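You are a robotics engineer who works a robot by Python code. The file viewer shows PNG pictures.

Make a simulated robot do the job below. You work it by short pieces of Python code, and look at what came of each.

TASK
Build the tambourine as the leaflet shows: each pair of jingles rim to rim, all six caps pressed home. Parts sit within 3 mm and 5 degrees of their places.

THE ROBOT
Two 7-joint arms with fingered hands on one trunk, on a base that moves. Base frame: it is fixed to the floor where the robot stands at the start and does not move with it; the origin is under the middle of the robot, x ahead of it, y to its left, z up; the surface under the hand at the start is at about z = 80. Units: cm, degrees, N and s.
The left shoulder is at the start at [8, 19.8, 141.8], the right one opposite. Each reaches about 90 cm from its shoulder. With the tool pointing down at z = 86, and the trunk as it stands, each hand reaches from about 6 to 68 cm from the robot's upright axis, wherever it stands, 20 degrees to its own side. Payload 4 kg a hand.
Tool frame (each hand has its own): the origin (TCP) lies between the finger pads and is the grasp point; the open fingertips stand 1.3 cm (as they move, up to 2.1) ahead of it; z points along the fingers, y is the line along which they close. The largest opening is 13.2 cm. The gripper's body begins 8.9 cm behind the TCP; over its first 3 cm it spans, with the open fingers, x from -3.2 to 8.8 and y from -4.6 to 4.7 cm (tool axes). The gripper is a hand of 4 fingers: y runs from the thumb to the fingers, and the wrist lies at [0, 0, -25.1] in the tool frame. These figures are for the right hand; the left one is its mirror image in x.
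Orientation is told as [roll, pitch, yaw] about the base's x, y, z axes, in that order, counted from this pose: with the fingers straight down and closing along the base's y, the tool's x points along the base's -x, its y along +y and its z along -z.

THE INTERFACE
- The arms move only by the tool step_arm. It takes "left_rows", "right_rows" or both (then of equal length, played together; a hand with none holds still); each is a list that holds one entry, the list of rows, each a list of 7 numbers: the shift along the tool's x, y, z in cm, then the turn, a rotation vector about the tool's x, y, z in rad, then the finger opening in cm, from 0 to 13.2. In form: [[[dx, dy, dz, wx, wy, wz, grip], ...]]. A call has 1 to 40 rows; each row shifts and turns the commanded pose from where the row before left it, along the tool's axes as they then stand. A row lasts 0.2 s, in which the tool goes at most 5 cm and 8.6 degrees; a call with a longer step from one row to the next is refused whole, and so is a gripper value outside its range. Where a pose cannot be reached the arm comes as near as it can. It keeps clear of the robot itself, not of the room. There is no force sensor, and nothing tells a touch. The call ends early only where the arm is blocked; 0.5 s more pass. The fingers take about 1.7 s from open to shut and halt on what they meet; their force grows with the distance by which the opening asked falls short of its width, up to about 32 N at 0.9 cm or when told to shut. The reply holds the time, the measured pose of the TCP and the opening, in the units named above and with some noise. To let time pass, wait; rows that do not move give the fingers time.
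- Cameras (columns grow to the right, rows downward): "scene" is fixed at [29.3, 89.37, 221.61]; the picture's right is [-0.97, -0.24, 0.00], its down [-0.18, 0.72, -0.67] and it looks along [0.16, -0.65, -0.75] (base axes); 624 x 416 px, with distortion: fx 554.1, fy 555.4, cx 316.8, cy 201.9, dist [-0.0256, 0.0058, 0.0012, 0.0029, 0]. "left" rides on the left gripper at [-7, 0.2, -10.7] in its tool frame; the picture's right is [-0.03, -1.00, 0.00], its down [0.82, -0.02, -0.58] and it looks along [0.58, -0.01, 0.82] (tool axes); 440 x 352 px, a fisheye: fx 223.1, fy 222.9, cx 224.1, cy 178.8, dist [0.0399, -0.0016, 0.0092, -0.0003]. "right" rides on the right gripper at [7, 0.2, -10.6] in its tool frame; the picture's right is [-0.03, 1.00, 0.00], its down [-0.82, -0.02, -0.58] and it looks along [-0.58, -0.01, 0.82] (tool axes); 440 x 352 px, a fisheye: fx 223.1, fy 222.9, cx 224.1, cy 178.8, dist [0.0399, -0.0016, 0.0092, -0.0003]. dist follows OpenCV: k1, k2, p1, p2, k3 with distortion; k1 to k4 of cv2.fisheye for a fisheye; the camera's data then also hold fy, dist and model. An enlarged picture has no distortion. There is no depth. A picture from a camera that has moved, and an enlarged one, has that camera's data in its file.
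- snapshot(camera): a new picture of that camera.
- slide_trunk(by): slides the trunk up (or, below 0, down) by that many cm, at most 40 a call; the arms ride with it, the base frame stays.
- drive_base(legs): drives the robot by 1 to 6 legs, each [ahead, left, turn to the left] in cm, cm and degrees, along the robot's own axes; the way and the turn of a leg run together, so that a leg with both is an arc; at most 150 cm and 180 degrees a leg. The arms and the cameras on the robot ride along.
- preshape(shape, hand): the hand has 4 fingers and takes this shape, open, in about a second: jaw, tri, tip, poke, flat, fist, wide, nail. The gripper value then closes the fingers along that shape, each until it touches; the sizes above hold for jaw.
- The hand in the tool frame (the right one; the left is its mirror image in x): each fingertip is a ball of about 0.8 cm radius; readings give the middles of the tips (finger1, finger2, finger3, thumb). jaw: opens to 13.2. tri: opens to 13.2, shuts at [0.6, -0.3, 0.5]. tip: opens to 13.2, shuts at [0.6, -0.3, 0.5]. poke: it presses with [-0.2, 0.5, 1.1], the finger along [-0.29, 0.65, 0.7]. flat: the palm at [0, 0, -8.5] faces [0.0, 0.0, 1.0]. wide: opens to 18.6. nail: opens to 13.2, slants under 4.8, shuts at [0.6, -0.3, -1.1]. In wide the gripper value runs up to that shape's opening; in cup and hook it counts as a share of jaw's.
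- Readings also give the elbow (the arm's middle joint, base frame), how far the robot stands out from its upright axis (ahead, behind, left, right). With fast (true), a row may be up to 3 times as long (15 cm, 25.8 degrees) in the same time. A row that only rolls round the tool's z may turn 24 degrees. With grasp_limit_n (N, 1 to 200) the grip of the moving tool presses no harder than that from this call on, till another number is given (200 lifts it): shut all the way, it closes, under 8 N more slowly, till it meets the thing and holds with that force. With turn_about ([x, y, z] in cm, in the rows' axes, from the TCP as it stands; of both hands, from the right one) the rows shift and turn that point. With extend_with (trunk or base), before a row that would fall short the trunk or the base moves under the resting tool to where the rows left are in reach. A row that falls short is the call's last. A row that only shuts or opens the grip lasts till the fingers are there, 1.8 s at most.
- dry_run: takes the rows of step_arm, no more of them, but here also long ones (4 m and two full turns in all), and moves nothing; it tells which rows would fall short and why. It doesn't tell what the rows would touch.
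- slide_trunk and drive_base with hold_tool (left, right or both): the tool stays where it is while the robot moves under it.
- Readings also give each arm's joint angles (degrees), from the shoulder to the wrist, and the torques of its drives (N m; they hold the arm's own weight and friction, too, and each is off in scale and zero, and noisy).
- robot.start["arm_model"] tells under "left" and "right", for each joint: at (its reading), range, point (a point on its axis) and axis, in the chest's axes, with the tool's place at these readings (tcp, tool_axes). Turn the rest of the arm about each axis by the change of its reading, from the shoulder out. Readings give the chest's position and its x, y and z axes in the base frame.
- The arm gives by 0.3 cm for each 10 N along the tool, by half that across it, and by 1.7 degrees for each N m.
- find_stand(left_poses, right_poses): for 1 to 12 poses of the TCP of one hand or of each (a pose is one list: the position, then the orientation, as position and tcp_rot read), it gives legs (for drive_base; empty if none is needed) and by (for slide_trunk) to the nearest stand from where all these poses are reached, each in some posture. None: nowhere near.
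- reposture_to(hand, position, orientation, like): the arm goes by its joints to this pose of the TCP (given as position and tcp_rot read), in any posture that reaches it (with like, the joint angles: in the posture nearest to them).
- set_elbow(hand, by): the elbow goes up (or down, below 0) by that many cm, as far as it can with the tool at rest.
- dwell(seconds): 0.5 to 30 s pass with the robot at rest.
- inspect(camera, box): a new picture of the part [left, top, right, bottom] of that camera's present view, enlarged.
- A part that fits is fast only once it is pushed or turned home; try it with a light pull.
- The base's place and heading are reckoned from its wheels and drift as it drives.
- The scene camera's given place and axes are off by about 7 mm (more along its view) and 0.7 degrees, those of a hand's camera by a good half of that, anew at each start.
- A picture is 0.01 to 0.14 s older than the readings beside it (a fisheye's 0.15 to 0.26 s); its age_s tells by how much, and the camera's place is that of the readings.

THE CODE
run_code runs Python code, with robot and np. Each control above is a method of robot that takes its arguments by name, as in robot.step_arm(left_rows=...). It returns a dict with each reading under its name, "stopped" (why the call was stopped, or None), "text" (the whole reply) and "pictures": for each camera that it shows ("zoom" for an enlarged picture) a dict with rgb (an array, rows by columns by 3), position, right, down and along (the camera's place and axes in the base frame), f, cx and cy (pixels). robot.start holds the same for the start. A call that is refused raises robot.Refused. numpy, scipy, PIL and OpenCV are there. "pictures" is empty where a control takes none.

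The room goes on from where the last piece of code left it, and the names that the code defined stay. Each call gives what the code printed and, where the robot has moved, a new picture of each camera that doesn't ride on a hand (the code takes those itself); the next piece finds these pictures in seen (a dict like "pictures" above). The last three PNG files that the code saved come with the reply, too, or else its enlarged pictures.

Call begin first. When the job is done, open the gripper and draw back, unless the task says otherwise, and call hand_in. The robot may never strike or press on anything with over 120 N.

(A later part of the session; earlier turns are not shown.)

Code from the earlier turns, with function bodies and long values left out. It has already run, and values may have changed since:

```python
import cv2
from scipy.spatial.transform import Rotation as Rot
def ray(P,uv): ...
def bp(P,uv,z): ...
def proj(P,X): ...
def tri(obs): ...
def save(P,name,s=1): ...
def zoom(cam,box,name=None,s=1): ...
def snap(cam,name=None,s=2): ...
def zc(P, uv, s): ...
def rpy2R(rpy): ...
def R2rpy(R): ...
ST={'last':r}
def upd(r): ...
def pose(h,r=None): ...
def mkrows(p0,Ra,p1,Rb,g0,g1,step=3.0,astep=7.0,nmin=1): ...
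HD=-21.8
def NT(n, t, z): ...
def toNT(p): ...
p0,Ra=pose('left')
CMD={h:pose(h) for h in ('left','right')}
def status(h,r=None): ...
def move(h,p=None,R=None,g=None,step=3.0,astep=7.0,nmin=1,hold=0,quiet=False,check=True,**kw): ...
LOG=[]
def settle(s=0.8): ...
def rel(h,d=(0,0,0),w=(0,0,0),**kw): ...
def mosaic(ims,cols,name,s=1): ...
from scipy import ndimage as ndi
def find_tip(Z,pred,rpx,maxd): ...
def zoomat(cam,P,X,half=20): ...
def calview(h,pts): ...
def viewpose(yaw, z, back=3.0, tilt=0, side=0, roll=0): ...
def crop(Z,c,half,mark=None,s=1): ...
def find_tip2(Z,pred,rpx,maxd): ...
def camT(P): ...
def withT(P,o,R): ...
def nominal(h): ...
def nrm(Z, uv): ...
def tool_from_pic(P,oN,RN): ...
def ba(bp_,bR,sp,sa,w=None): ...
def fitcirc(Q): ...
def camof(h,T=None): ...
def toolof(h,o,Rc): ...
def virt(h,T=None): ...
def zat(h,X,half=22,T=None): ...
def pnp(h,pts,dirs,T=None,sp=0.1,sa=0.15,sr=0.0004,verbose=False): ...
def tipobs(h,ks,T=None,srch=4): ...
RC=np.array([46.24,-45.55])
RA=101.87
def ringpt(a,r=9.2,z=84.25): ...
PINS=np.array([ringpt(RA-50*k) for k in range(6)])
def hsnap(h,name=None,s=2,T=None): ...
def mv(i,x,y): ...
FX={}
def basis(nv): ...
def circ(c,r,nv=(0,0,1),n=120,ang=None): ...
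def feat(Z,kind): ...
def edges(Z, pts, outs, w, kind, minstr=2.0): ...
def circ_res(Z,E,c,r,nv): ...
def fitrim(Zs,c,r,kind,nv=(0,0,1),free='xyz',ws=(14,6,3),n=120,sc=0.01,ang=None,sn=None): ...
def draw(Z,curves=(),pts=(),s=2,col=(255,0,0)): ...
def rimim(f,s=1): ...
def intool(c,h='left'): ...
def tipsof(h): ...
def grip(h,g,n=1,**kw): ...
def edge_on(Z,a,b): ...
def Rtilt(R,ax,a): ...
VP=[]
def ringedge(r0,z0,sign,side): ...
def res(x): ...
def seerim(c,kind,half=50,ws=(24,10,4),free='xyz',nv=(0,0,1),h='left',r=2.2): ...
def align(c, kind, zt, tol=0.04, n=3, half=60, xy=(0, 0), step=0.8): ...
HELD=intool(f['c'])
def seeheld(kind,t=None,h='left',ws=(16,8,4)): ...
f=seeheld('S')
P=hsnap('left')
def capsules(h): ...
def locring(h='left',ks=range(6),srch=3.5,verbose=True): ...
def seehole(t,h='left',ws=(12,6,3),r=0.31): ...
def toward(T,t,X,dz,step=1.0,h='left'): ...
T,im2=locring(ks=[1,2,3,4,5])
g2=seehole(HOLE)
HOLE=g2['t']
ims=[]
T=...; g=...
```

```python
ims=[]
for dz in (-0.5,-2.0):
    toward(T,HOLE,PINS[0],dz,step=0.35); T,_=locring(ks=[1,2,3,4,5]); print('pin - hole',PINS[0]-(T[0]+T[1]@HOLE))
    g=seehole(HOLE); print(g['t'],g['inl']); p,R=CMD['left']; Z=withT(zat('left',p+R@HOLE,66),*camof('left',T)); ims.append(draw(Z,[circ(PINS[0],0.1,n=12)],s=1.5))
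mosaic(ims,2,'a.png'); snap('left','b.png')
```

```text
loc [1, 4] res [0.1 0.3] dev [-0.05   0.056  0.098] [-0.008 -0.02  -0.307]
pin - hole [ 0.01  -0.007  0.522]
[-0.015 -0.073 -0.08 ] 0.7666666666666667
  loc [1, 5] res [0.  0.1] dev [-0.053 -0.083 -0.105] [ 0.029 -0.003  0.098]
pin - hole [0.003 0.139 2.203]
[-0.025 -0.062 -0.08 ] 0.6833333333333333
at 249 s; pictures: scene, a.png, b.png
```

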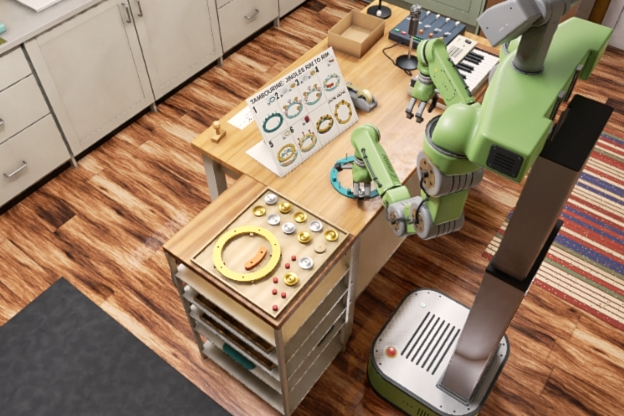

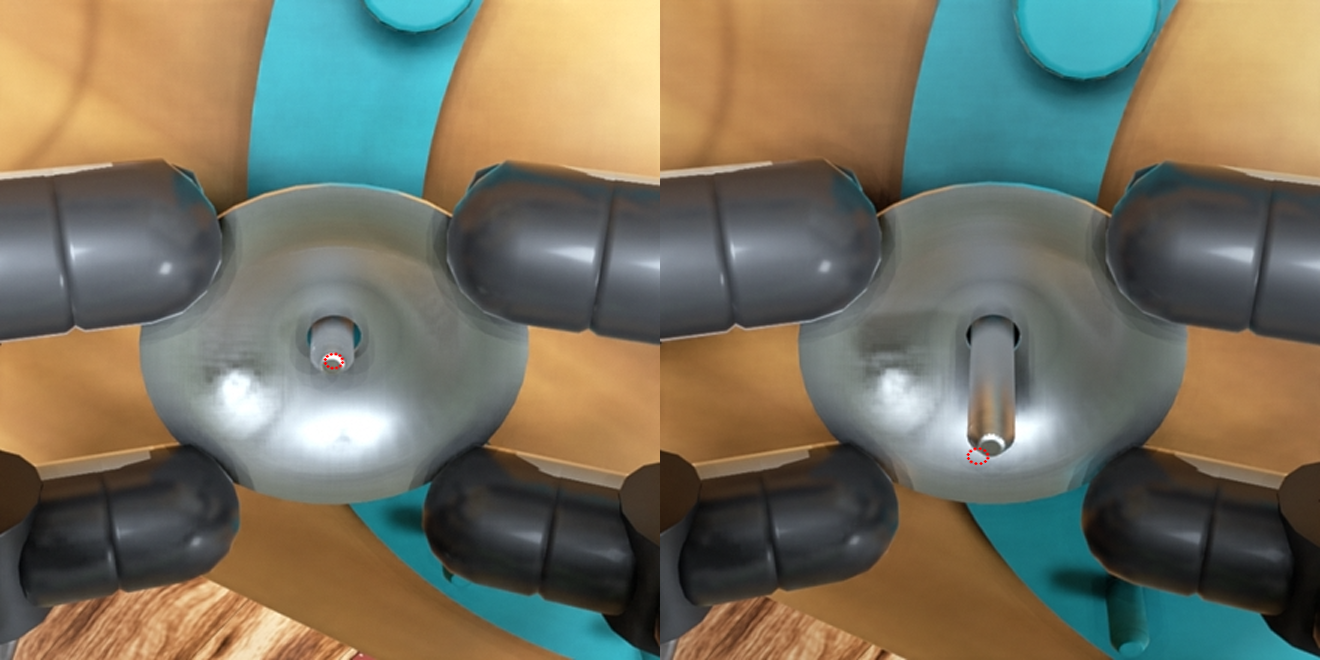

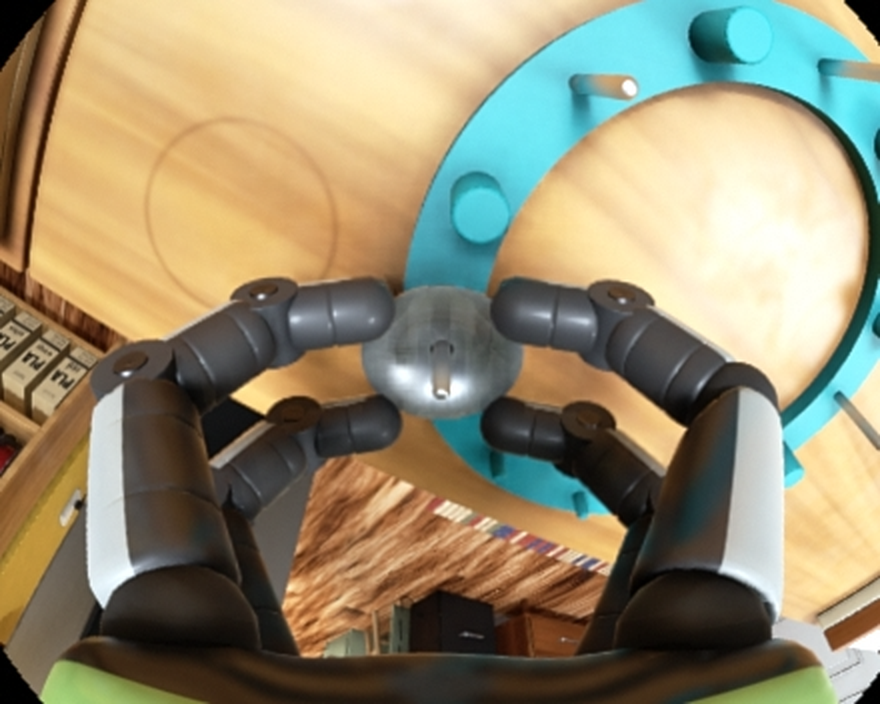

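```python
rel('left',(0,0,-1.3),step=0.4); settle(0.4)
grip('left',4.0); settle(0.5)
rel('left',(0,0,5),step=1.5); settle(0.6)
f=seerim(np.r_[PINS[0][:2],81.15],'L',50,free='xyzab',ws=(12,6,3)); print(f['c']-np.r_[PINS[0][:2],80.6],f['n'],f['inl']); save(rimim(f,2),'a.png')
```

```text
left pos [ 44.41 -36.56  81.03] NT [ 54.872 -17.262  81.03 ] rpy [0.0, 0.0, 11.8] grip 2.35 err [ 0.062 -0.01   0.258] [ 0.    0.   -0.07] j [-34.1, 1.9, 24.9, 73.5, 136.5, 124.5, -65.9] stopped None t 250.2
Traceback (most recent call last):
  File "code50", line 2, in <module>
    rel('left',(0,0,-1.3),step=0.4); settle(0.4)
                                     ~~~~~~^^^^^
  File "code13", line 5, in settle
    r=upd(robot.dwell(seconds=s))
          ~~~~~~~~~~~^^^^^^^^^^^
Refused: 0.4 is not a number from 0.5 to 30
at 250 s; pictures: scene
```

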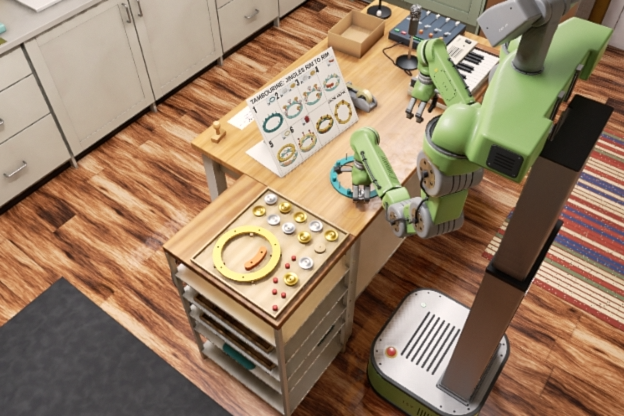

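```python
grip('left',4.0); settle(0.5)
rel('left',(0,0,5),step=1.5); settle(0.6)
f=seerim(np.r_[PINS[0][:2],81.15],'L',50,free='xyzab',ws=(12,6,3)); print(f['c']-np.r_[PINS[0][:2],80.6],f['n'],f['inl']); save(rimim(f,2),'a.png')
```

```text
left pos [ 44.41 -36.35  85.92] NT [ 54.793 -17.067  85.92 ] rpy [-0.1, 0.0, 11.8] grip 3.84 err [0.062 0.2   0.148] [-0.098 -0.021 -0.07 ] j [-34.0, -1.0, 33.2, 75.5, 128.2, 137.1, -74.3] stopped None t 253.3
[-0.015 -0.18   0.591] [-0.001 -0.003  1.   ] 1.0
at 254 s; pictures: scene, a.png
```

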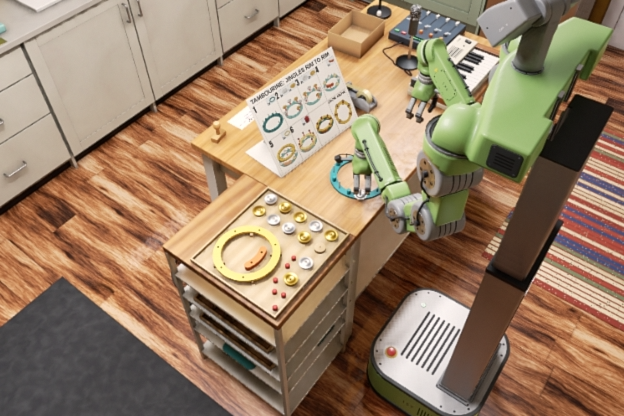

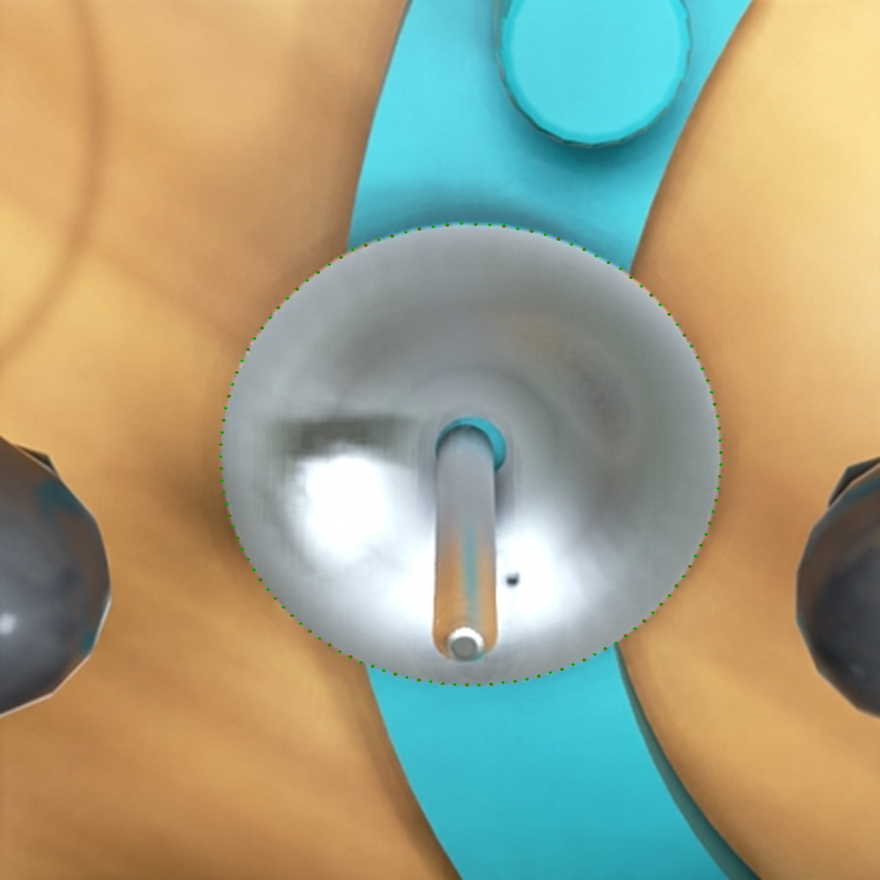

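```python
print('leaflet edge',toNT(bp(VP[16],[(100,36),(250,43),(410,86)],80)), 'pins',toNT(PINS)[:,:2].tolist())
def curyaw(h='left'): return YAW[h]
YAW={'left':11.87}
def goto(p,yaw,g=None,step=3.5,h='left'):
    # upright move that turns through the allowed side
    p0=CMD[h][0].copy(); y0=YAW[h]; n=int(np.ceil(abs(yaw-y0)/120)) or 1
    for i in range(1,n+1):
        move(h,p0+(np.array(p)-p0)*i/n,y0+(yaw-y0)*i/n,g=g,quiet=True,step=step,astep=8); YAW[h]=y0+(yaw-y0)*i/n
def rise(z=88.5,h='left',step=2.0):
    p=CMD[h][0]
    if p[2]<z: move(h,np.r_[p[:2],z],quiet=True,step=step)
def pick_jingle(name,yaw,zrim,zt=-0.7,zc_=87.0):
    global HELD
    kind=name[0]; c=np.r_[FX[name][:2],zrim]; ims=[]
    rise(zc_); goto(np.r_[c[:2],max(zc_,CMD['left'][0][2])],yaw,g=4.0)
    move('left',c+[0,0,3],quiet=True); settle(0.7)
    f=seerim(c,kind,56,ws=(40,16,5)); print('  first',f['c'],f['inl']); ims.append(rimim(f))
    if f['inl']<0.6 or np.linalg.norm(f['c']-c)>0.8: save(ims[0],'a.png',2); raise RuntimeError('bad first fit')
    f=align(f['c'],kind,0.5,n=1,half=64,step=1.2)
    f=align(f['c'],kind,zt,n=3,half=66,tol=0.08,step=0.6); ims.append(rimim(f)); c0=f['c']
    r=grip('left',1.6,grasp_limit_n=4); settle(0.7); print('  closed',tipsof('left')[:,1],ST['last']['left_grip_width'])
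    f=seerim(f['c'],kind,66,free='xyzab',ws=(16,8,4)); print('  ',intool(f['c']),f['n'],f['inl']); ims.append(rimim(f))
    if f['n'][2]<0.995 or f['inl']<0.4: mosaic(ims,3,'a.png'); raise RuntimeError('tilted')
    HELD=intool(f['c'])
    rel('left',(0,0,1.2),step=0.3,quiet=True); settle(0.5)
    f=seeheld(kind); print('  lifted',f['t'],f['nt'],f['inl'],tipsof('left')[:,1]); ims.append(rimim(f)); HELD=f['t']
    mosaic(ims,4,'a.png')
    if f['nt'][2]>-0.995 or f['inl']<0.4 or abs(f['t'][2]+0.6)>0.3: raise RuntimeError('bad hold')
    return f
f=pick_jingle('Gh2',HD,82.2)
```

```text
leaflet edge [[ 82.114  -8.276  80.   ]
 [ 79.73  -28.18   80.   ]
 [ 77.443 -52.455  80.   ]] pins [[54.80905572527764, -17.272617001115975], [62.49223440336385, -16.073584544147444], [68.34939861142551, -21.188517669034226], [68.19604509502231, -28.963181400107697], [62.14173340646897, -33.84316330684763], [54.51181384570722, -32.34208338606798]]
  first [ 58.082 -13.935  82.099] 1.0
  align [ 0.081 -0.015  0.497] 0.95
  align [ 0.02   0.012 -0.748] 0.95
  closed [ 1.88  1.87 -1.81 -1.82] 2.42
   [ 0.02  -0.061 -0.572] [ 0.006 -0.002  1.   ] 0.6166666666666667
  lifted [ 0.023 -0.069 -0.488] [ 0.011 -0.019 -1.   ] 0.6166666666666667 [ 1.88  1.88 -1.94 -1.89]
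at 265 s; pictures: scene, a.png
```

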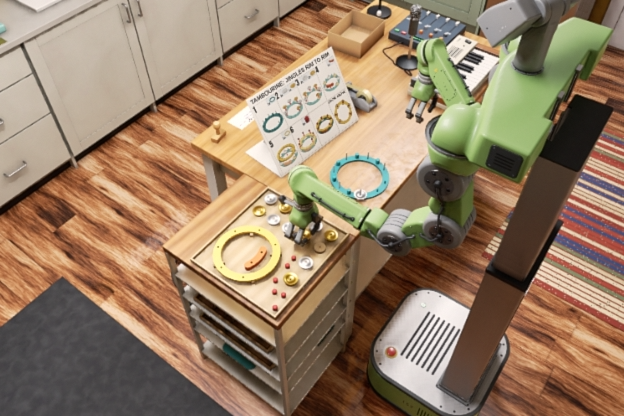

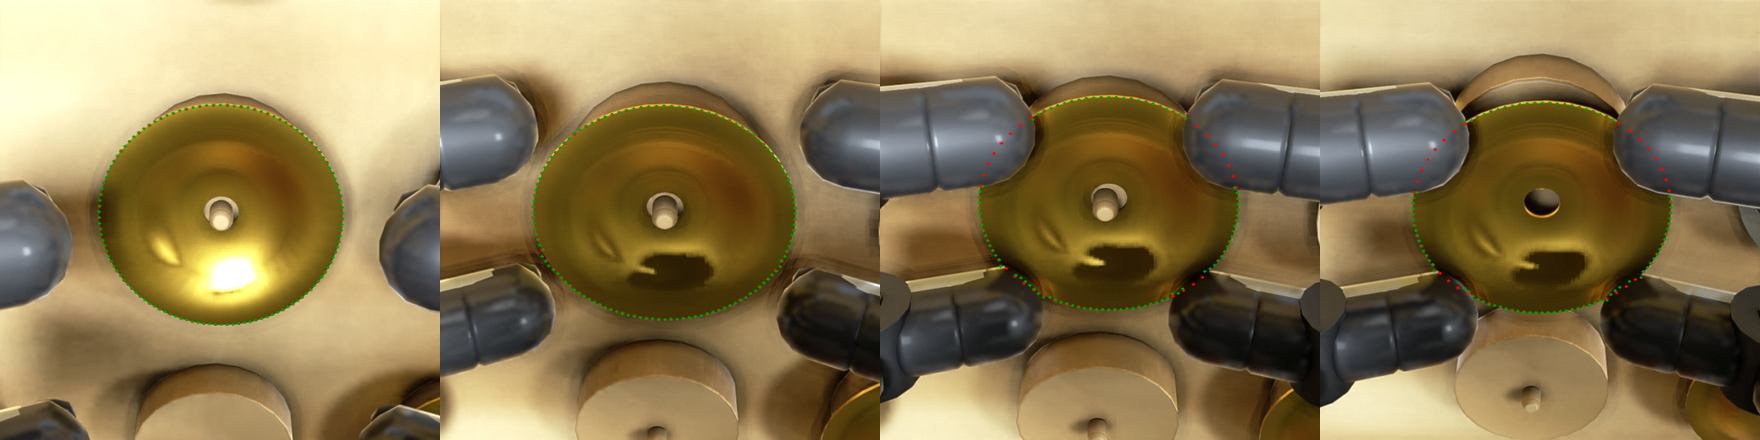

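```python
DEV={'left':np.zeros(6),'right':np.zeros(6)}
def Tdev(h):
    p,R=CMD[h]; x=DEV[h]; return p+x[:3],Rot.from_rotvec(x[3:]).as_matrix()@R
def locring(h='left',ks=range(6),srch=3.0,sp=0.08,sa=0.12,verbose=True):
    T0=Tdev(h); P=hsnap(h,T=T0); a=ndi.uniform_filter(P['rgb'].astype(float).max(2),5)
    vis=[]
    for k in ks:
        u=proj(P,PINS[k])
        if 5<u[0]<434 and 5<u[1]<346 and a[int(u[1]),int(u[0])]>110:
            t=T0[1].T@(PINS[k]-T0[0]); vis.append(k)
    pts,dirs,ims,kk=tipobs(h,vis,T=T0,srch=srch)
    e=[]
    while len(pts)>=1:
        T,x=pnp(h,pts,dirs,T=T0,sp=sp,sa=sa,sr=0.0005)
        o,Rc=camof(h,T); c=(np.array(pts)-o)@Rc; c/=np.linalg.norm(c,axis=1,keepdims=True); e=np.linalg.norm(c-dirs,axis=1)*1000
        if e.max()<2.0: break
        i=int(e.argmax()); pts.pop(i); dirs.pop(i); kk.pop(i)
    if len(pts)<1: T=T0
    DEV[h]=np.r_[T[0]-CMD[h][0],Rot.from_matrix(T[1]@CMD[h][1].T).as_rotvec()]
    if verbose: print('  loc',kk,'res',np.round(e,1),'dev',DEV[h][:3],np.degrees(DEV[h][3:]))
    return T,ims,len(kk)
def place_jingle(k,yaw,hollow,zend):
    X=PINS[k]; others=[i for i in range(6) if i!=k]; ims=[]
    rise(89.5,step=1.5); goto(np.r_[X[:2],90.2],yaw); settle(0.8); DEV['left']=np.zeros(6)
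    t0=np.array([-0.03,-0.06,-0.56+(0.5 if hollow else -0.5)])
    g=seehole(t0,ws=(30,10,4)); hole=g['t']; print('  hole',hole,g['inl'])
    if g['inl']<0.5: save(rimim(g,2),'a.png'); raise RuntimeError('hole fit')
    T,_,n=locring(srch=4.5,sp=0.15,sa=0.2)
    if n<3: raise RuntimeError('few pins')
    for dz,st in ((1.3,1.5),(0.3,0.5)):
        toward(T,hole,X,dz,step=st); T,_,n=locring(ks=others); g=seehole(hole)
        if g['inl']>0.6: hole=g['t']
        err=X-(T[0]+T[1]@hole); print('  pin-hole',err,hole)
    for it in range(2):
        if np.hypot(*err[:2])<0.06: break
        toward(T,hole,X,0.3); T,_,n=locring(ks=others); g=seehole(hole); err=X-(T[0]+T[1]@hole); print('  pin-hole',err)
    ims.append(draw(withT(g['Z'],*camof('left',T)),[circ(X,0.1,n=12)],s=1))
    toward(T,hole,X,-0.3,step=0.2); T=Tdev('left'); g=seehole(hole); print('  in',g['t']-hole,g['inl']); ims.append(draw(withT(g['Z'],*camof('left',T)),[circ(X,0.1,n=12)],s=1))
    Z=withT(g['Z'],*camof('left',T)); dep=(X-Z['position'])@Z['along']
    if np.abs(g['t']-hole).max()>0.1 and g['inl']>0.5:
        rel('left',(0,0,0.8),quiet=True); mosaic(ims,3,'a.png'); raise RuntimeError('jingle moved in hand')
    return hole,ims
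def finish_jingle(k,hole,ims,hollow,zend):
    X=PINS[k]; T=Tdev('left'); zh=(T[0]+T[1]@hole)[2]
    rel('left',(0,0,zend-zh),step=0.45,quiet=True); settle(0.5)
    p,R=CMD['left']; ims.append(zat('left',p+R@hole,66)['rgb'])
    grip('left',4.0); settle(0.5)
    rel('left',(0,0,86-CMD['left'][0][2]),step=1.5,quiet=True); settle(0.6)
    f=seerim(np.r_[X[:2],81.17],'L',50,free='xyzab',ws=(14,6,3)); print('  placed',f['c']+DEV['left'][:3]-np.r_[X[:2],80.6],'tilt',np.degrees(np.arccos(f['n'][2])).round(1),f['inl']); ims.append(rimim(f))
    mosaic(ims,4,'b.png')
hole,ims=place_jingle(1,-38.13,True,80.9); mosaic(ims,2,'a.png')
```

```text
hole [-0.049 -0.056 -0.06 ] 1.0
  loc [1, 3, 4, 5] res [0.2 1.1 0.4 0.4] dev [-0.24  -0.079  0.271] [-0.121 -0.141 -0.259]
  loc [0, 2, 3, 5] res [0.2 0.3 0.8 0.6] dev [-0.191  0.013  0.06 ] [-0.051 -0.057 -0.432]
  pin-hole [-0.075 -0.082 -1.088] [-0.076 -0.047 -0.06 ]
  loc [0, 2, 3, 5] res [0.3 0.4 0.3 0.1] dev [-0.123  0.136  0.134] [ 0.056  0.021 -0.483]
  pin-hole [-0.068 -0.122 -0.375] [-0.076 -0.047 -0.06 ]
  loc [0, 2, 3, 5] res [0.1 0.1 0.2 0.1] dev [-0.055  0.109  0.183] [ 0.101  0.04  -0.465]
  pin-hole [-0.068  0.027 -0.349]
  loc [0, 2, 3, 5] res [0.2 0.1 0.  0.2] dev [-0.084  0.14   0.122] [ 0.022  0.07  -0.478]
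  pin-hole [ 0.028 -0.031 -0.24 ]
  in [0.013 0.007 0.   ] 0.75
at 277 s; pictures: scene, a.png
```

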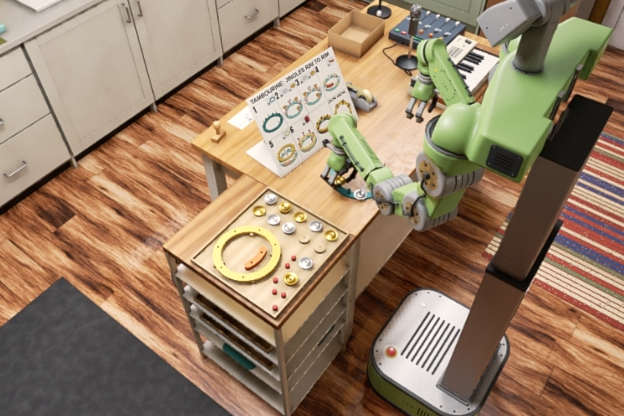

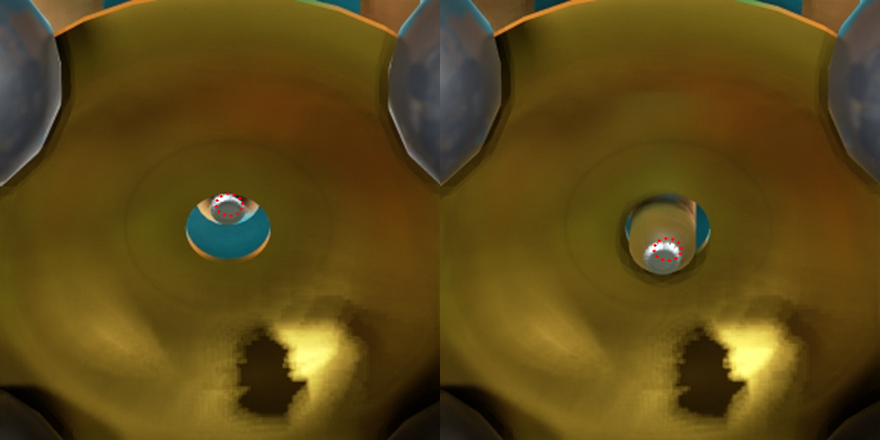

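```python
finish_jingle(1,hole,ims,True,80.9)
f=pick_jingle('Sh2',HD+90,82.1)
```

```text
placed [-0.112 -0.01   0.798] tilt 0.2 1.0
  first [ 63.903 -16.376  82.19 ] 0.975
  align [-0.106 -0.015  0.479] 1.0
  align [-0.042  0.01  -0.742] 0.97
  closed [ 1.89  1.95 -1.92 -2.  ] 2.54
   [ 0.031 -0.011 -0.618] [0.006 0.011 1.   ] 0.5916666666666667
  lifted [ 0.03   0.002 -0.59 ] [-0.013  0.006 -1.   ] 0.5666666666666667 [ 1.89  1.91 -1.92 -2.  ]
at 295 s; pictures: scene, b.png, a.png
```

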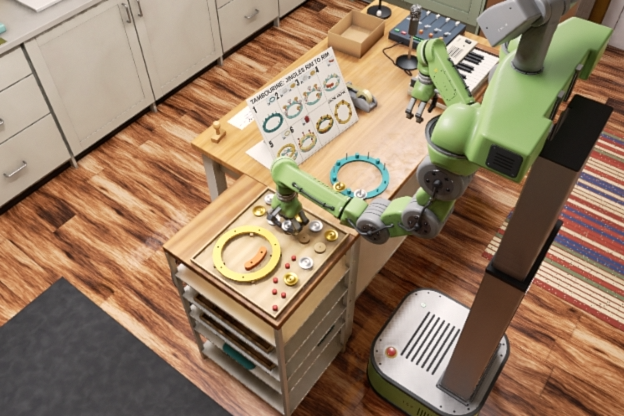

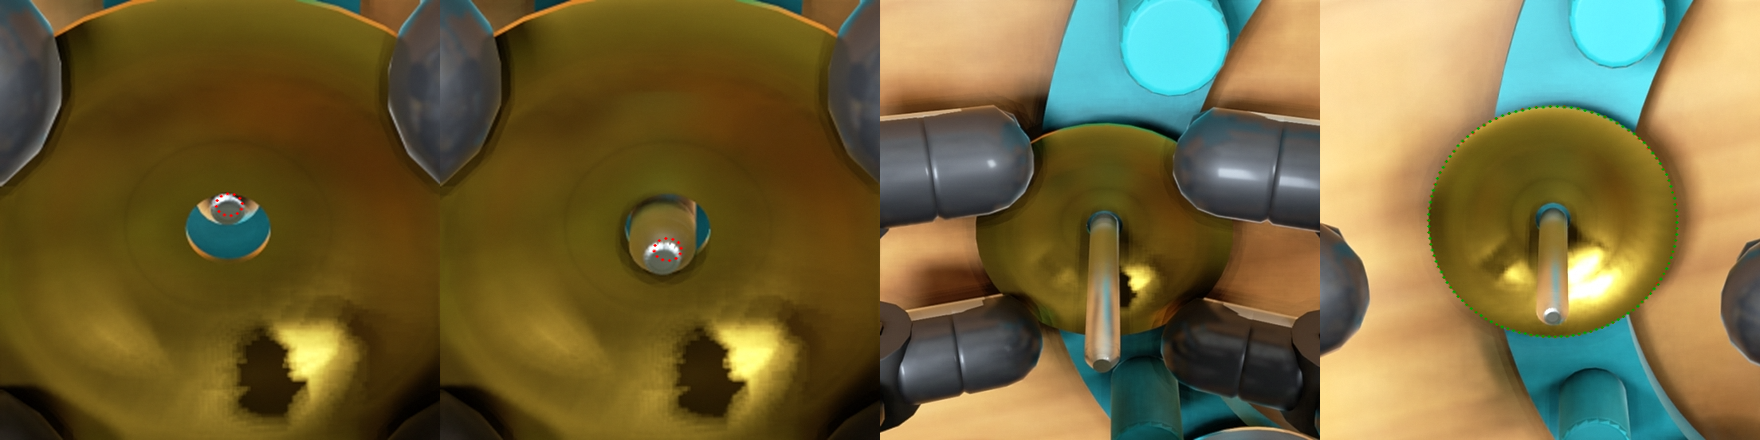

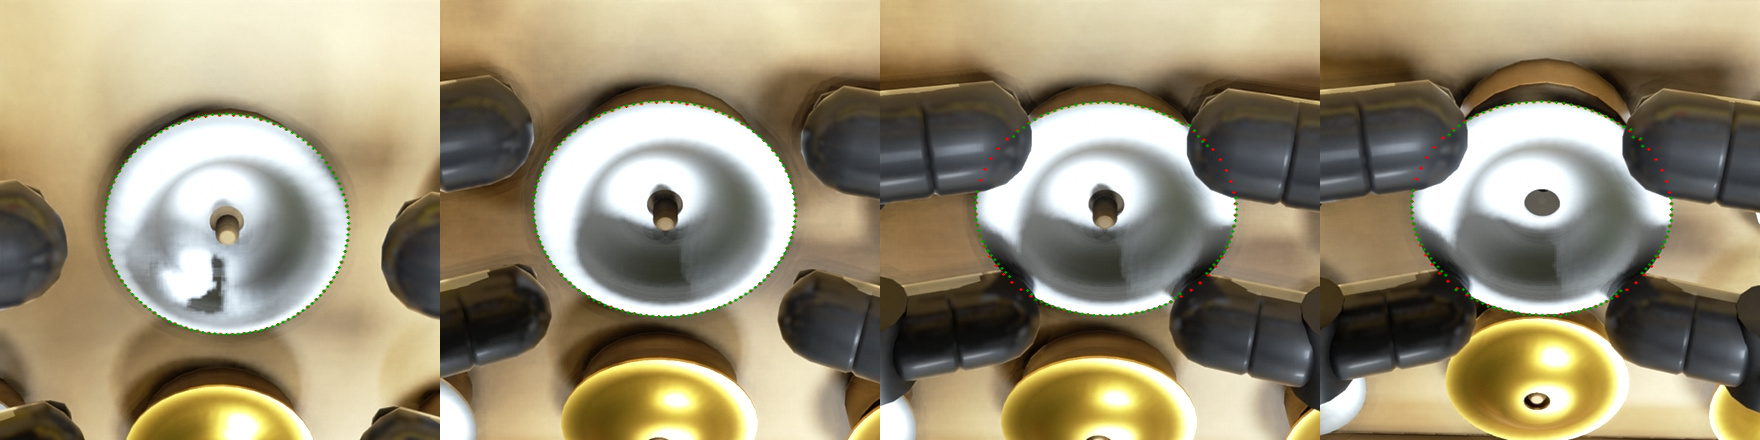

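```python
hole,ims=place_jingle(2,91.87,True,80.9); mosaic(ims,2,'a.png')
```

```text
hole [ 0.037 -0.025 -0.06 ] 1.0
  loc [0, 1, 2, 4] res [0.3 0.3 0.2 0.5] dev [-0.138 -0.084  0.109] [ 0.262  0.042 -0.44 ]
  loc [0, 3, 5] res [0.2 0.2 0.1] dev [-0.22   0.059  0.148] [ 0.217  0.003 -0.605]
  pin-hole [ 0.079 -0.145 -1.339] [ 0.035 -0.028 -0.06 ]
  loc [0, 3, 5] res [0.1 0.1 0.1] dev [-0.188  0.103  0.223] [ 0.25  -0.021 -0.602]
  pin-hole [-0.032 -0.045 -0.374] [ 0.034 -0.028 -0.06 ]
  in [-0.008  0.003  0.   ] 0.7666666666666667
at 305 s; pictures: scene, a.png
```

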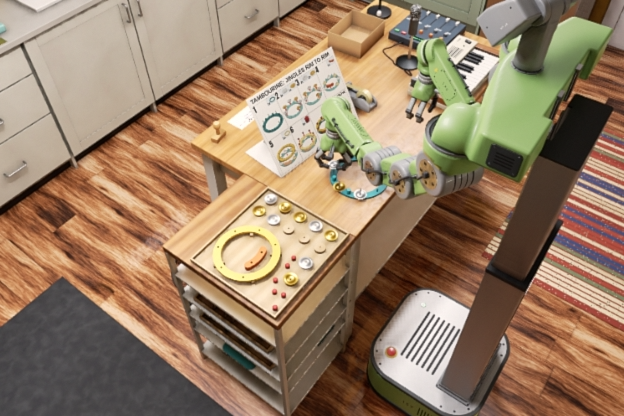

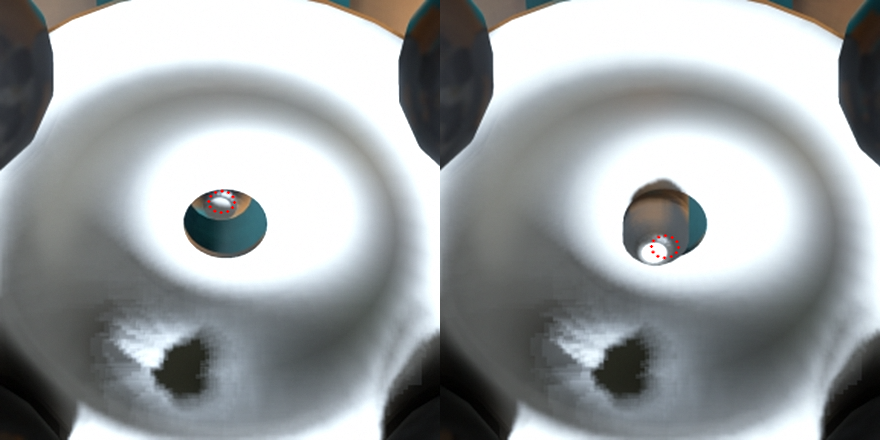

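```python
def recentre(k,hole):
    T,_,n=locring(ks=[i for i in range(6) if i!=k]); err=PINS[k]-(T[0]+T[1]@hole); print('  recentre',err)
    if n>=3 and np.hypot(*err[:2])<0.2: rel('left',np.r_[err[:2]*0.8,-0.4],quiet=True,step=0.3)
recentre(2,hole)
finish_jingle(2,hole,ims,True,80.9)
f=pick_jingle('Gh3',HD,82.15)
```

```text
loc [0, 3, 5] res [0.1 0.1 0.4] dev [-0.133  0.084  0.189] [ 0.189 -0.036 -0.688]
  recentre [-0.055  0.019  0.334]
  placed [-0.011  0.098  0.923] tilt 0.4 1.0
  first [57.825  2.167 82.039] 1.0
  align [-0.146 -0.027  0.433] 0.82
  align [-0.059  0.063 -0.861] 0.78
  align [-0.012 -0.062 -0.661] 0.71
  closed [ 1.86  1.93 -1.91 -1.81] 2.2
   [ 0.048 -0.028 -0.439] [ 0.019 -0.021  1.   ] 0.6083333333333333
  lifted [ 0.031 -0.032 -0.433] [-0.008 -0.005 -1.   ] 0.5833333333333334 [ 1.86  1.93 -1.91 -1.81]
at 326 s; pictures: scene, b.png, a.png
```

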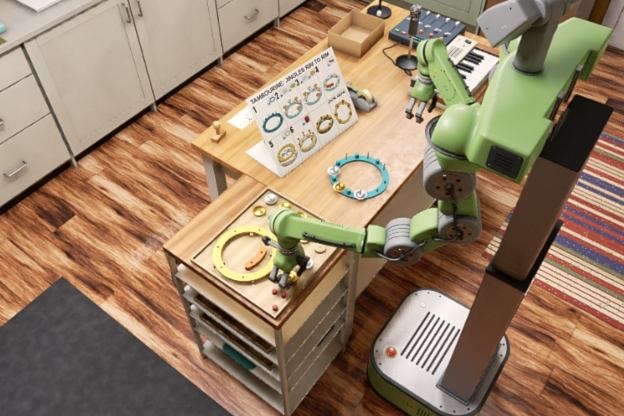

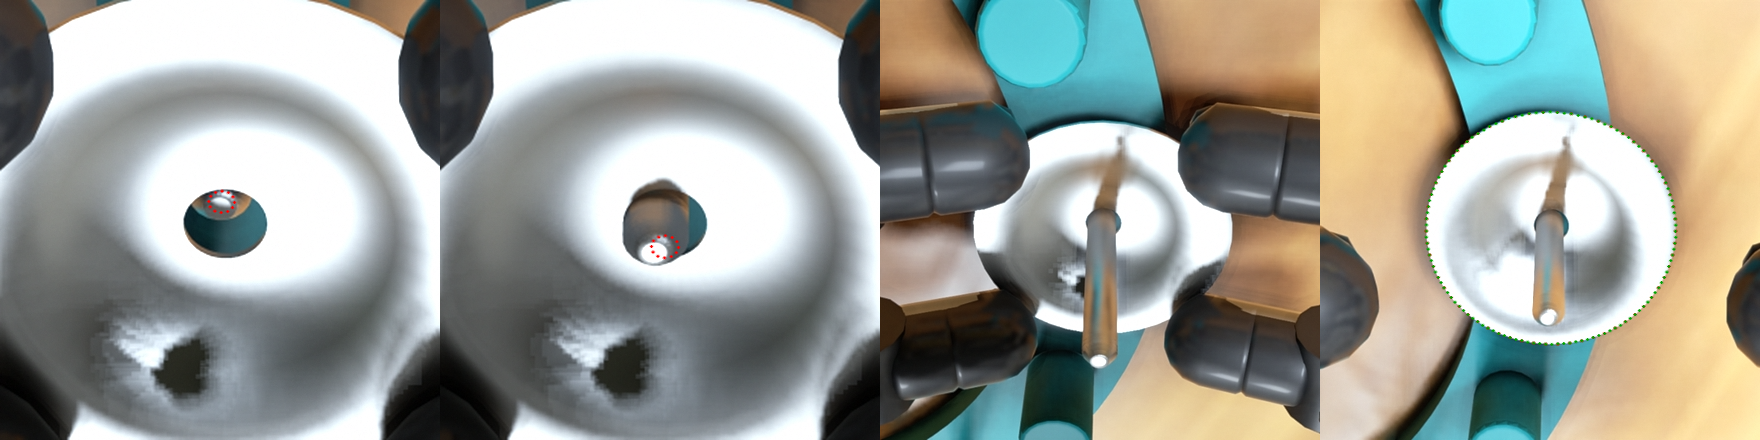

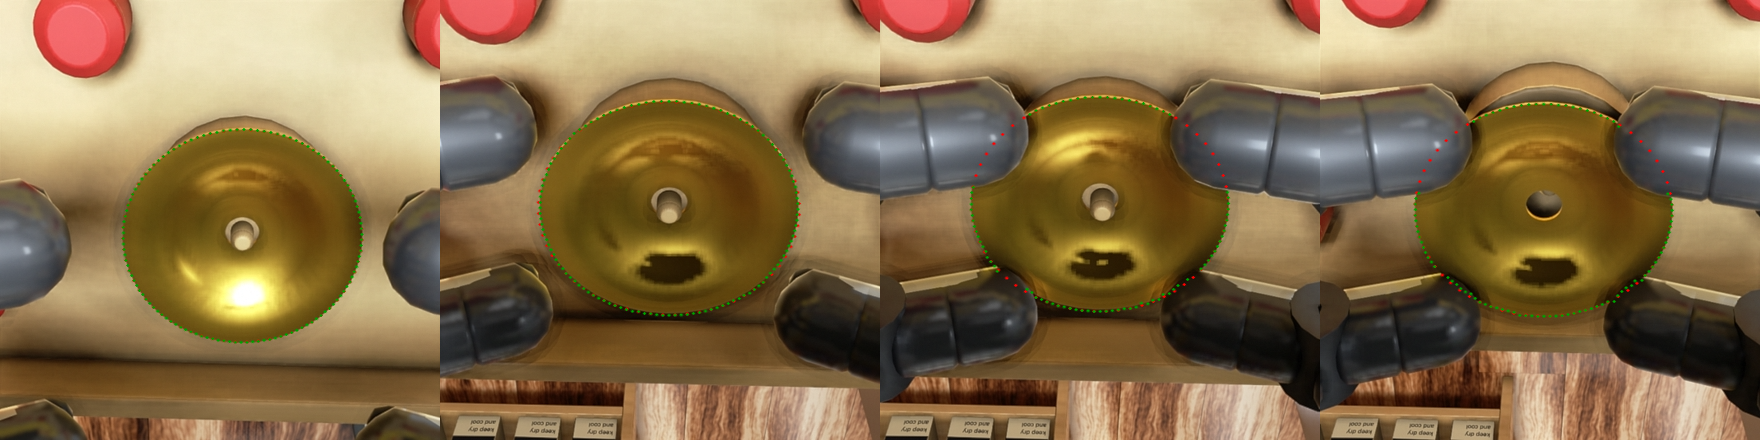

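```python
hole,ims=place_jingle(3,41.87,True,80.9); mosaic(ims,2,'a.png')
```

```text
hole [-0.089 -0.06  -0.06 ] 0.8166666666666667
  loc [0, 1, 2, 3, 5] res [0.  0.2 0.1 0.2 0.2] dev [-0.227  0.164  0.14 ] [-0.161  0.074 -0.603]
  loc [2, 4] res [0.2 0.2] dev [-0.277  0.087 -0.062] [-0.175  0.049 -0.716]
  pin-hole [ 0.034  0.075 -1.098] [-0.102 -0.069 -0.06 ]
  loc [2, 4] res [0.  0.1] dev [-0.308  0.06  -0.007] [-0.189  0.075 -0.753]
  pin-hole [ 0.032  0.032 -0.355] [-0.098 -0.072 -0.06 ]
  in [ 0.002 -0.003  0.   ] 0.9
at 338 s; pictures: scene, a.png
```

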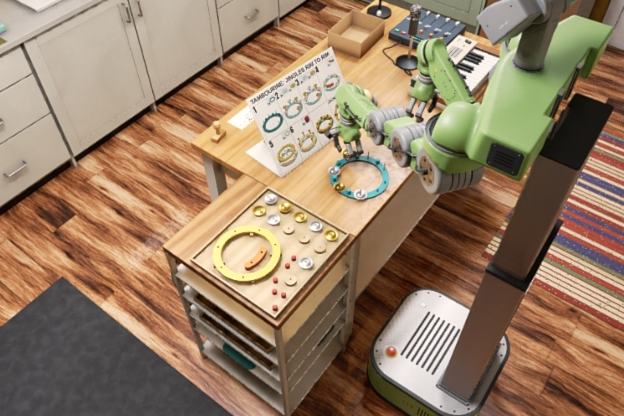

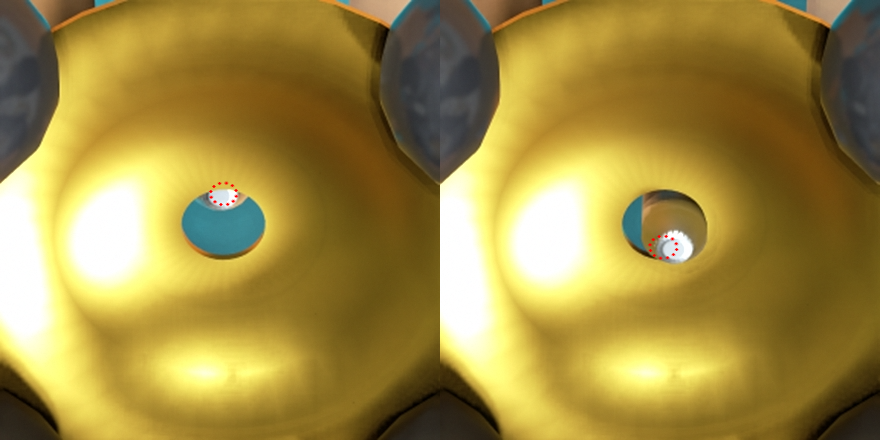

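```python
recentre(3,hole)
finish_jingle(3,hole,ims,True,80.9)
def foldring():
    # move the ring model so that the present deviation vanishes (yaw and xy only)
    global RC,RA,PINS
    p,R=CMD['left']; x=DEV['left']; a=-x[5]; Rz=np.array([[np.cos(a),-np.sin(a)],[np.sin(a),np.cos(a)]])
    RC=p[:2]+Rz@(RC-p[:2]-x[:2]); RA+=np.degrees(a); PINS=np.array([ringpt(RA-50*k) for k in range(6)])
    DEV['left']=np.r_[0,0,x[2],x[3],x[4],0]; print('  ring now',RC,RA)
rise(91); settle(0.6); locring(srch=4.5,sp=0.15,sa=0.2); foldring()
CMD['right']=pose('right'); 
move('right',NT(49,-56,99),HD)
p0,Ra=CMD['left']
goto(np.r_[FX['Gh1'][:2],89],HD+90)
p0,Ra=CMD['left']
for nm in ('Sh1','Gd3'):
  for z in (86.5,81):
    print(nm,z,robot.dry_run(left_rows=[mkrows(p0,Ra,np.r_[FX[nm][:2],z],Ra,4,4)])['text'][:200])
print(ST['last']['chest position'],ST['last']['left_joint angles'],ST['last']['right_joint angles'])
```

```text
loc [1, 2, 4] res [1.8 0.1 0.2] dev [-0.367  0.181  0.127] [ 0.027  0.027 -0.571]
  recentre [ 0.059 -0.122  0.165]
  placed [-0.051  0.205  0.946] tilt 20.1 0.2916666666666667
Traceback (most recent call last):
  File "code58", line 10, in <module>
    rise(91); settle(0.6); locring(srch=4.5,sp=0.15,sa=0.2); foldring()
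    ~~~~^^^^
  File "code52", line 12, in rise
    if p[2]<z: move(h,np.r_[p[:2],z],quiet=True,step=step)
               ~~~~^^^^^^^^^^^^^^^^^^^^^^^^^^^^^^^^^^^^^^^
  File "code9", line 19, in move
    if 'every row is in reach' not in d['text']: raise RuntimeError(d['text'])
                                                 ^^^^^^^^^^^^^^^^^^^^^^^^^^^^^
RuntimeError: left hand would fall short: row 1, 2, 3 (row 1: joint 3, 4 at its end (1 is at the shoulder); short by 1.8 cm and 0.0 degrees; another posture of the arm reaches the last pose; with extend_with the robot looks for a place from which the rows are in reach)
left fingertips at the last pose, as now bent (base frame): [[51.6, -48.7, 95.1], [48.9, -51.1, 95.1], [52.6, -55.3, 95.1], [55.3, -52.9, 95.1]]
at 344 s; pictures: scene, b.png
```

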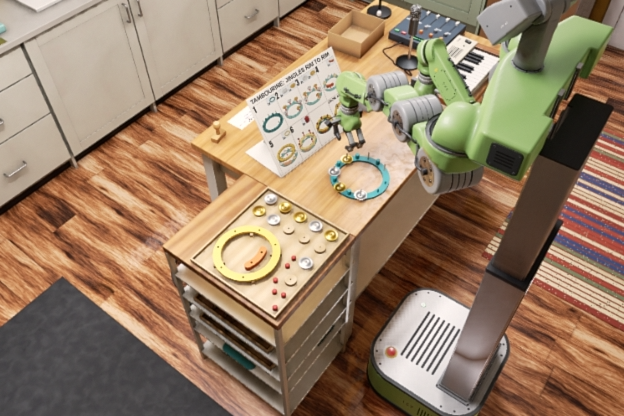

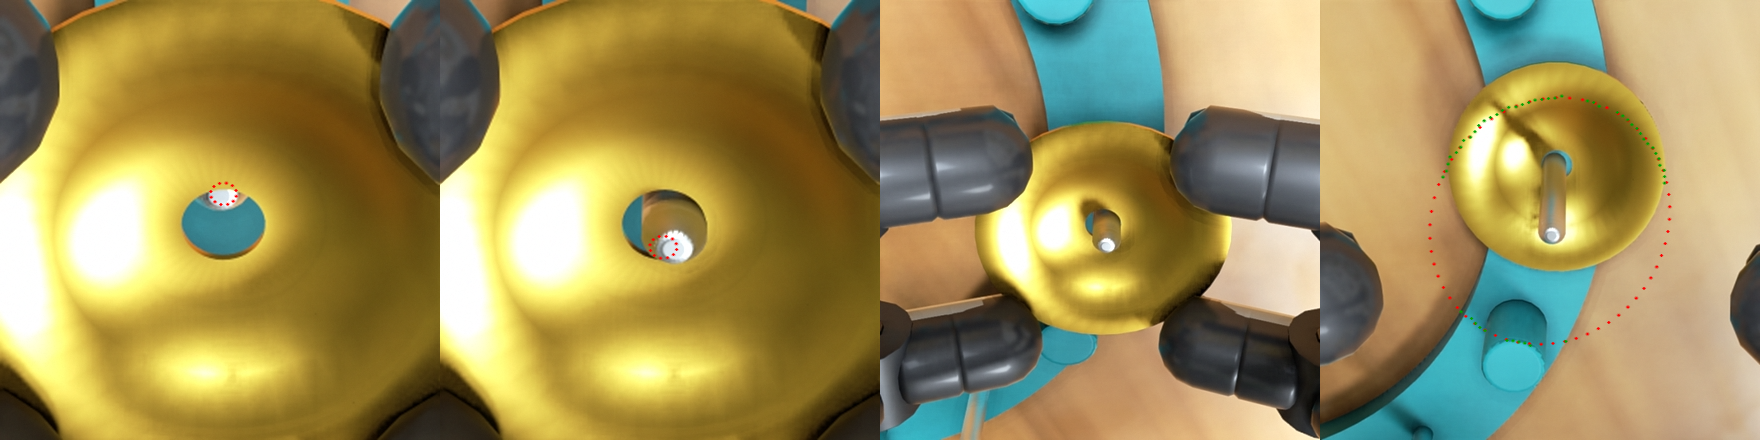

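```python
r=settle(0.5); print(r['text']); print(CMD['left'][0])
for L in LOG[-12:]: print(L['left'][0],L['left'][2],L['left'][4])
```

```text
time_s: 344.2
left_position: [52.42, -52.24, 88.89]
left_tcp_rot: [0.0, 0.0, 41.5]
left_grip_width: 3.92
left_shape: nail
left_fingertips: [[-1.85, 2.79, -1.12], [1.81, 2.83, -1.12], [1.74, -2.84, -0.99], [-1.81, -2.79, -1.0]]
left_joint angles: [-36.2, 89.8, -25.9, 0.7, 158.6, 76.0, -11.8]
left_joint torques: [0.04, 20.34, 11.89, 5.62, -0.08, -0.11, -0.1]
left_elbow: [38.51, -29.75, 130.39]
right_position: [29.29, -62.61, 97.69]
right_tcp_rot: [0.1, 0.0, -22.0]
right_grip_width: 4.32
right_shape: nail
right_fingertips: [[1.85, 3.0, -1.11], [-1.77, 2.98, -1.14], [-1.82, -2.96, -1.1], [1.86, -3.02, -1.03]]
right_joint angles: [24.4, -36.5, 83.0, 70.6, 109.2, 160.2, -5.2]
right_joint torques: [-0.15, 6.35, 11.91, 6.05, -0.03, 0.01, 0.02]
right_elbow: [9.37, -41.47, 112.24]
trunk travel left (down, up): [-75.7, 8.3]
robot x, y, heading: [5.88, -16.98, -21.8]
stands out: [64.1, 27.5, 29.1, 41.4]
chest position: [6.29, -17.08, 134.78]
chest axes: [[0.9277, -0.3732, -0.0023], [0.3732, 0.9277, 0.0015], [0.0016, -0.0022, 1.0]]
[ 52.615 -52.569  86.   ]
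[57.95   2.088 81.406] [58.11  2.03 81.47] [27.5, -17.6, 48.2, 67.7, 138.4, 121.4, -159.3]
[58.028  2.125 81.567] [58.26  2.12 81.72] [27.6, -17.6, 48.5, 67.6, 138.2, 121.8, -159.7]
[58.028  2.125 81.567] [58.13  2.24 81.77] [27.6, -17.6, 48.6, 67.6, 138.1, 121.9, -159.8]
[58.028  2.125 82.767] [58.25  2.21 82.7 ] [27.7, -18.2, 50.4, 67.9, 136.7, 124.3, -161.2]
[ 52.38  -52.401  90.2  ] [ 52.16 -52.21  90.3 ] [-36.3, 49.0, 7.5, 36.1, 143.1, 112.6, -27.3]
[ 52.501 -52.578  85.351] [ 52.38 -52.4   85.34] [-36.4, 60.5, -5.6, 24.1, 151.6, 94.4, -18.7]
[ 52.535 -52.503  84.552] [ 52.36 -52.47  84.59] [-36.3, 65.3, -10.2, 19.9, 153.8, 89.0, -16.5]
[ 52.567 -52.471  83.898] [ 52.37 -52.23  84.08] [-36.3, 64.9, -10.8, 20.6, 153.8, 88.9, -16.6]
[ 52.615 -52.569  80.713] [ 52.34 -52.02  83.61] [-36.3, 68.9, -12.3, 13.9, 155.9, 83.5, -14.4]
[ 52.615 -52.569  80.713] [ 52.34 -52.02  83.61] [-36.3, 68.9, -12.3, 13.9, 155.9, 83.5, -14.4]
[ 52.615 -52.569  86.   ] [ 52.42 -52.24  88.89] [-36.2, 89.8, -25.9, 0.7, 158.6, 76.0, -11.8]
[ 52.615 -52.569  86.   ] [ 52.42 -52.24  88.89] [-36.2, 89.8, -25.9, 0.7, 158.6, 76.0, -11.8]
at 344 s; pictures: scene
```

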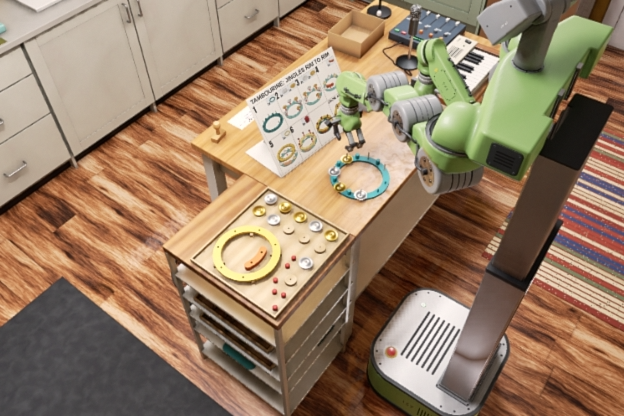

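```python
r=upd(robot.slide_trunk(by=6)); print(r['left_position'],r['right_position'])
r=upd(robot.reposture_to(hand='left',position=[float(x) for x in NT(58,-16,97)],orientation=[0,0,41.87],like=[-30,0,45,65,120,145,-50])); print(r['left_position'],r['left_joint angles'],r['stopped'])
r=upd(robot.drive_base(legs=[[2.8,-4,0]])); print(r['text'])
```

```text
[52.42, -52.3, 94.86] [29.44, -62.65, 103.71]
[47.84, -36.55, 97.08] [-30.4, 34.0, -27.5, 108.5, 114.8, 153.8, -61.0] None
time_s: 350.4
left_position: [49.1, -41.65, 96.94]
left_tcp_rot: [0.5, -0.3, 41.7]
left_grip_width: 3.92
left_shape: nail
left_fingertips: [[-1.85, 2.79, -1.12], [1.81, 2.83, -1.12], [1.74, -2.84, -0.99], [-1.81, -2.79, -1.0]]
left_joint angles: [-30.5, 34.2, -27.5, 108.3, 114.7, 153.9, -61.1]
left_joint torques: [0.1, 11.98, 7.42, 6.39, -0.12, -0.08, -0.13]
left_elbow: [30.95, -18.05, 112.59]
right_position: [30.41, -67.66, 103.55]
right_tcp_rot: [0.4, 0.2, -21.8]
right_grip_width: 4.32
right_shape: nail
right_fingertips: [[1.85, 3.0, -1.11], [-1.77, 2.98, -1.14], [-1.82, -2.96, -1.1], [1.86, -3.02, -1.03]]
right_joint angles: [24.5, -33.5, 75.4, 74.3, 111.8, 157.4, -2.7]
right_joint torques: [0.28, 6.05, 11.82, 6.35, 0.02, 0.17, 0.0]
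right_elbow: [10.17, -46.32, 118.77]
trunk travel left (down, up): [-83.8, 0.2]
robot x, y, heading: [7.0, -21.59, -21.7]
stands out: [54.3, 27.5, 28.5, 41.8]
chest position: [7.36, -22.29, 142.72]
chest axes: [[0.9276, -0.3735, -0.0045], [0.3735, 0.9276, 0.0043], [0.0026, -0.0056, 1.0]]
at 350 s; pictures: scene
```

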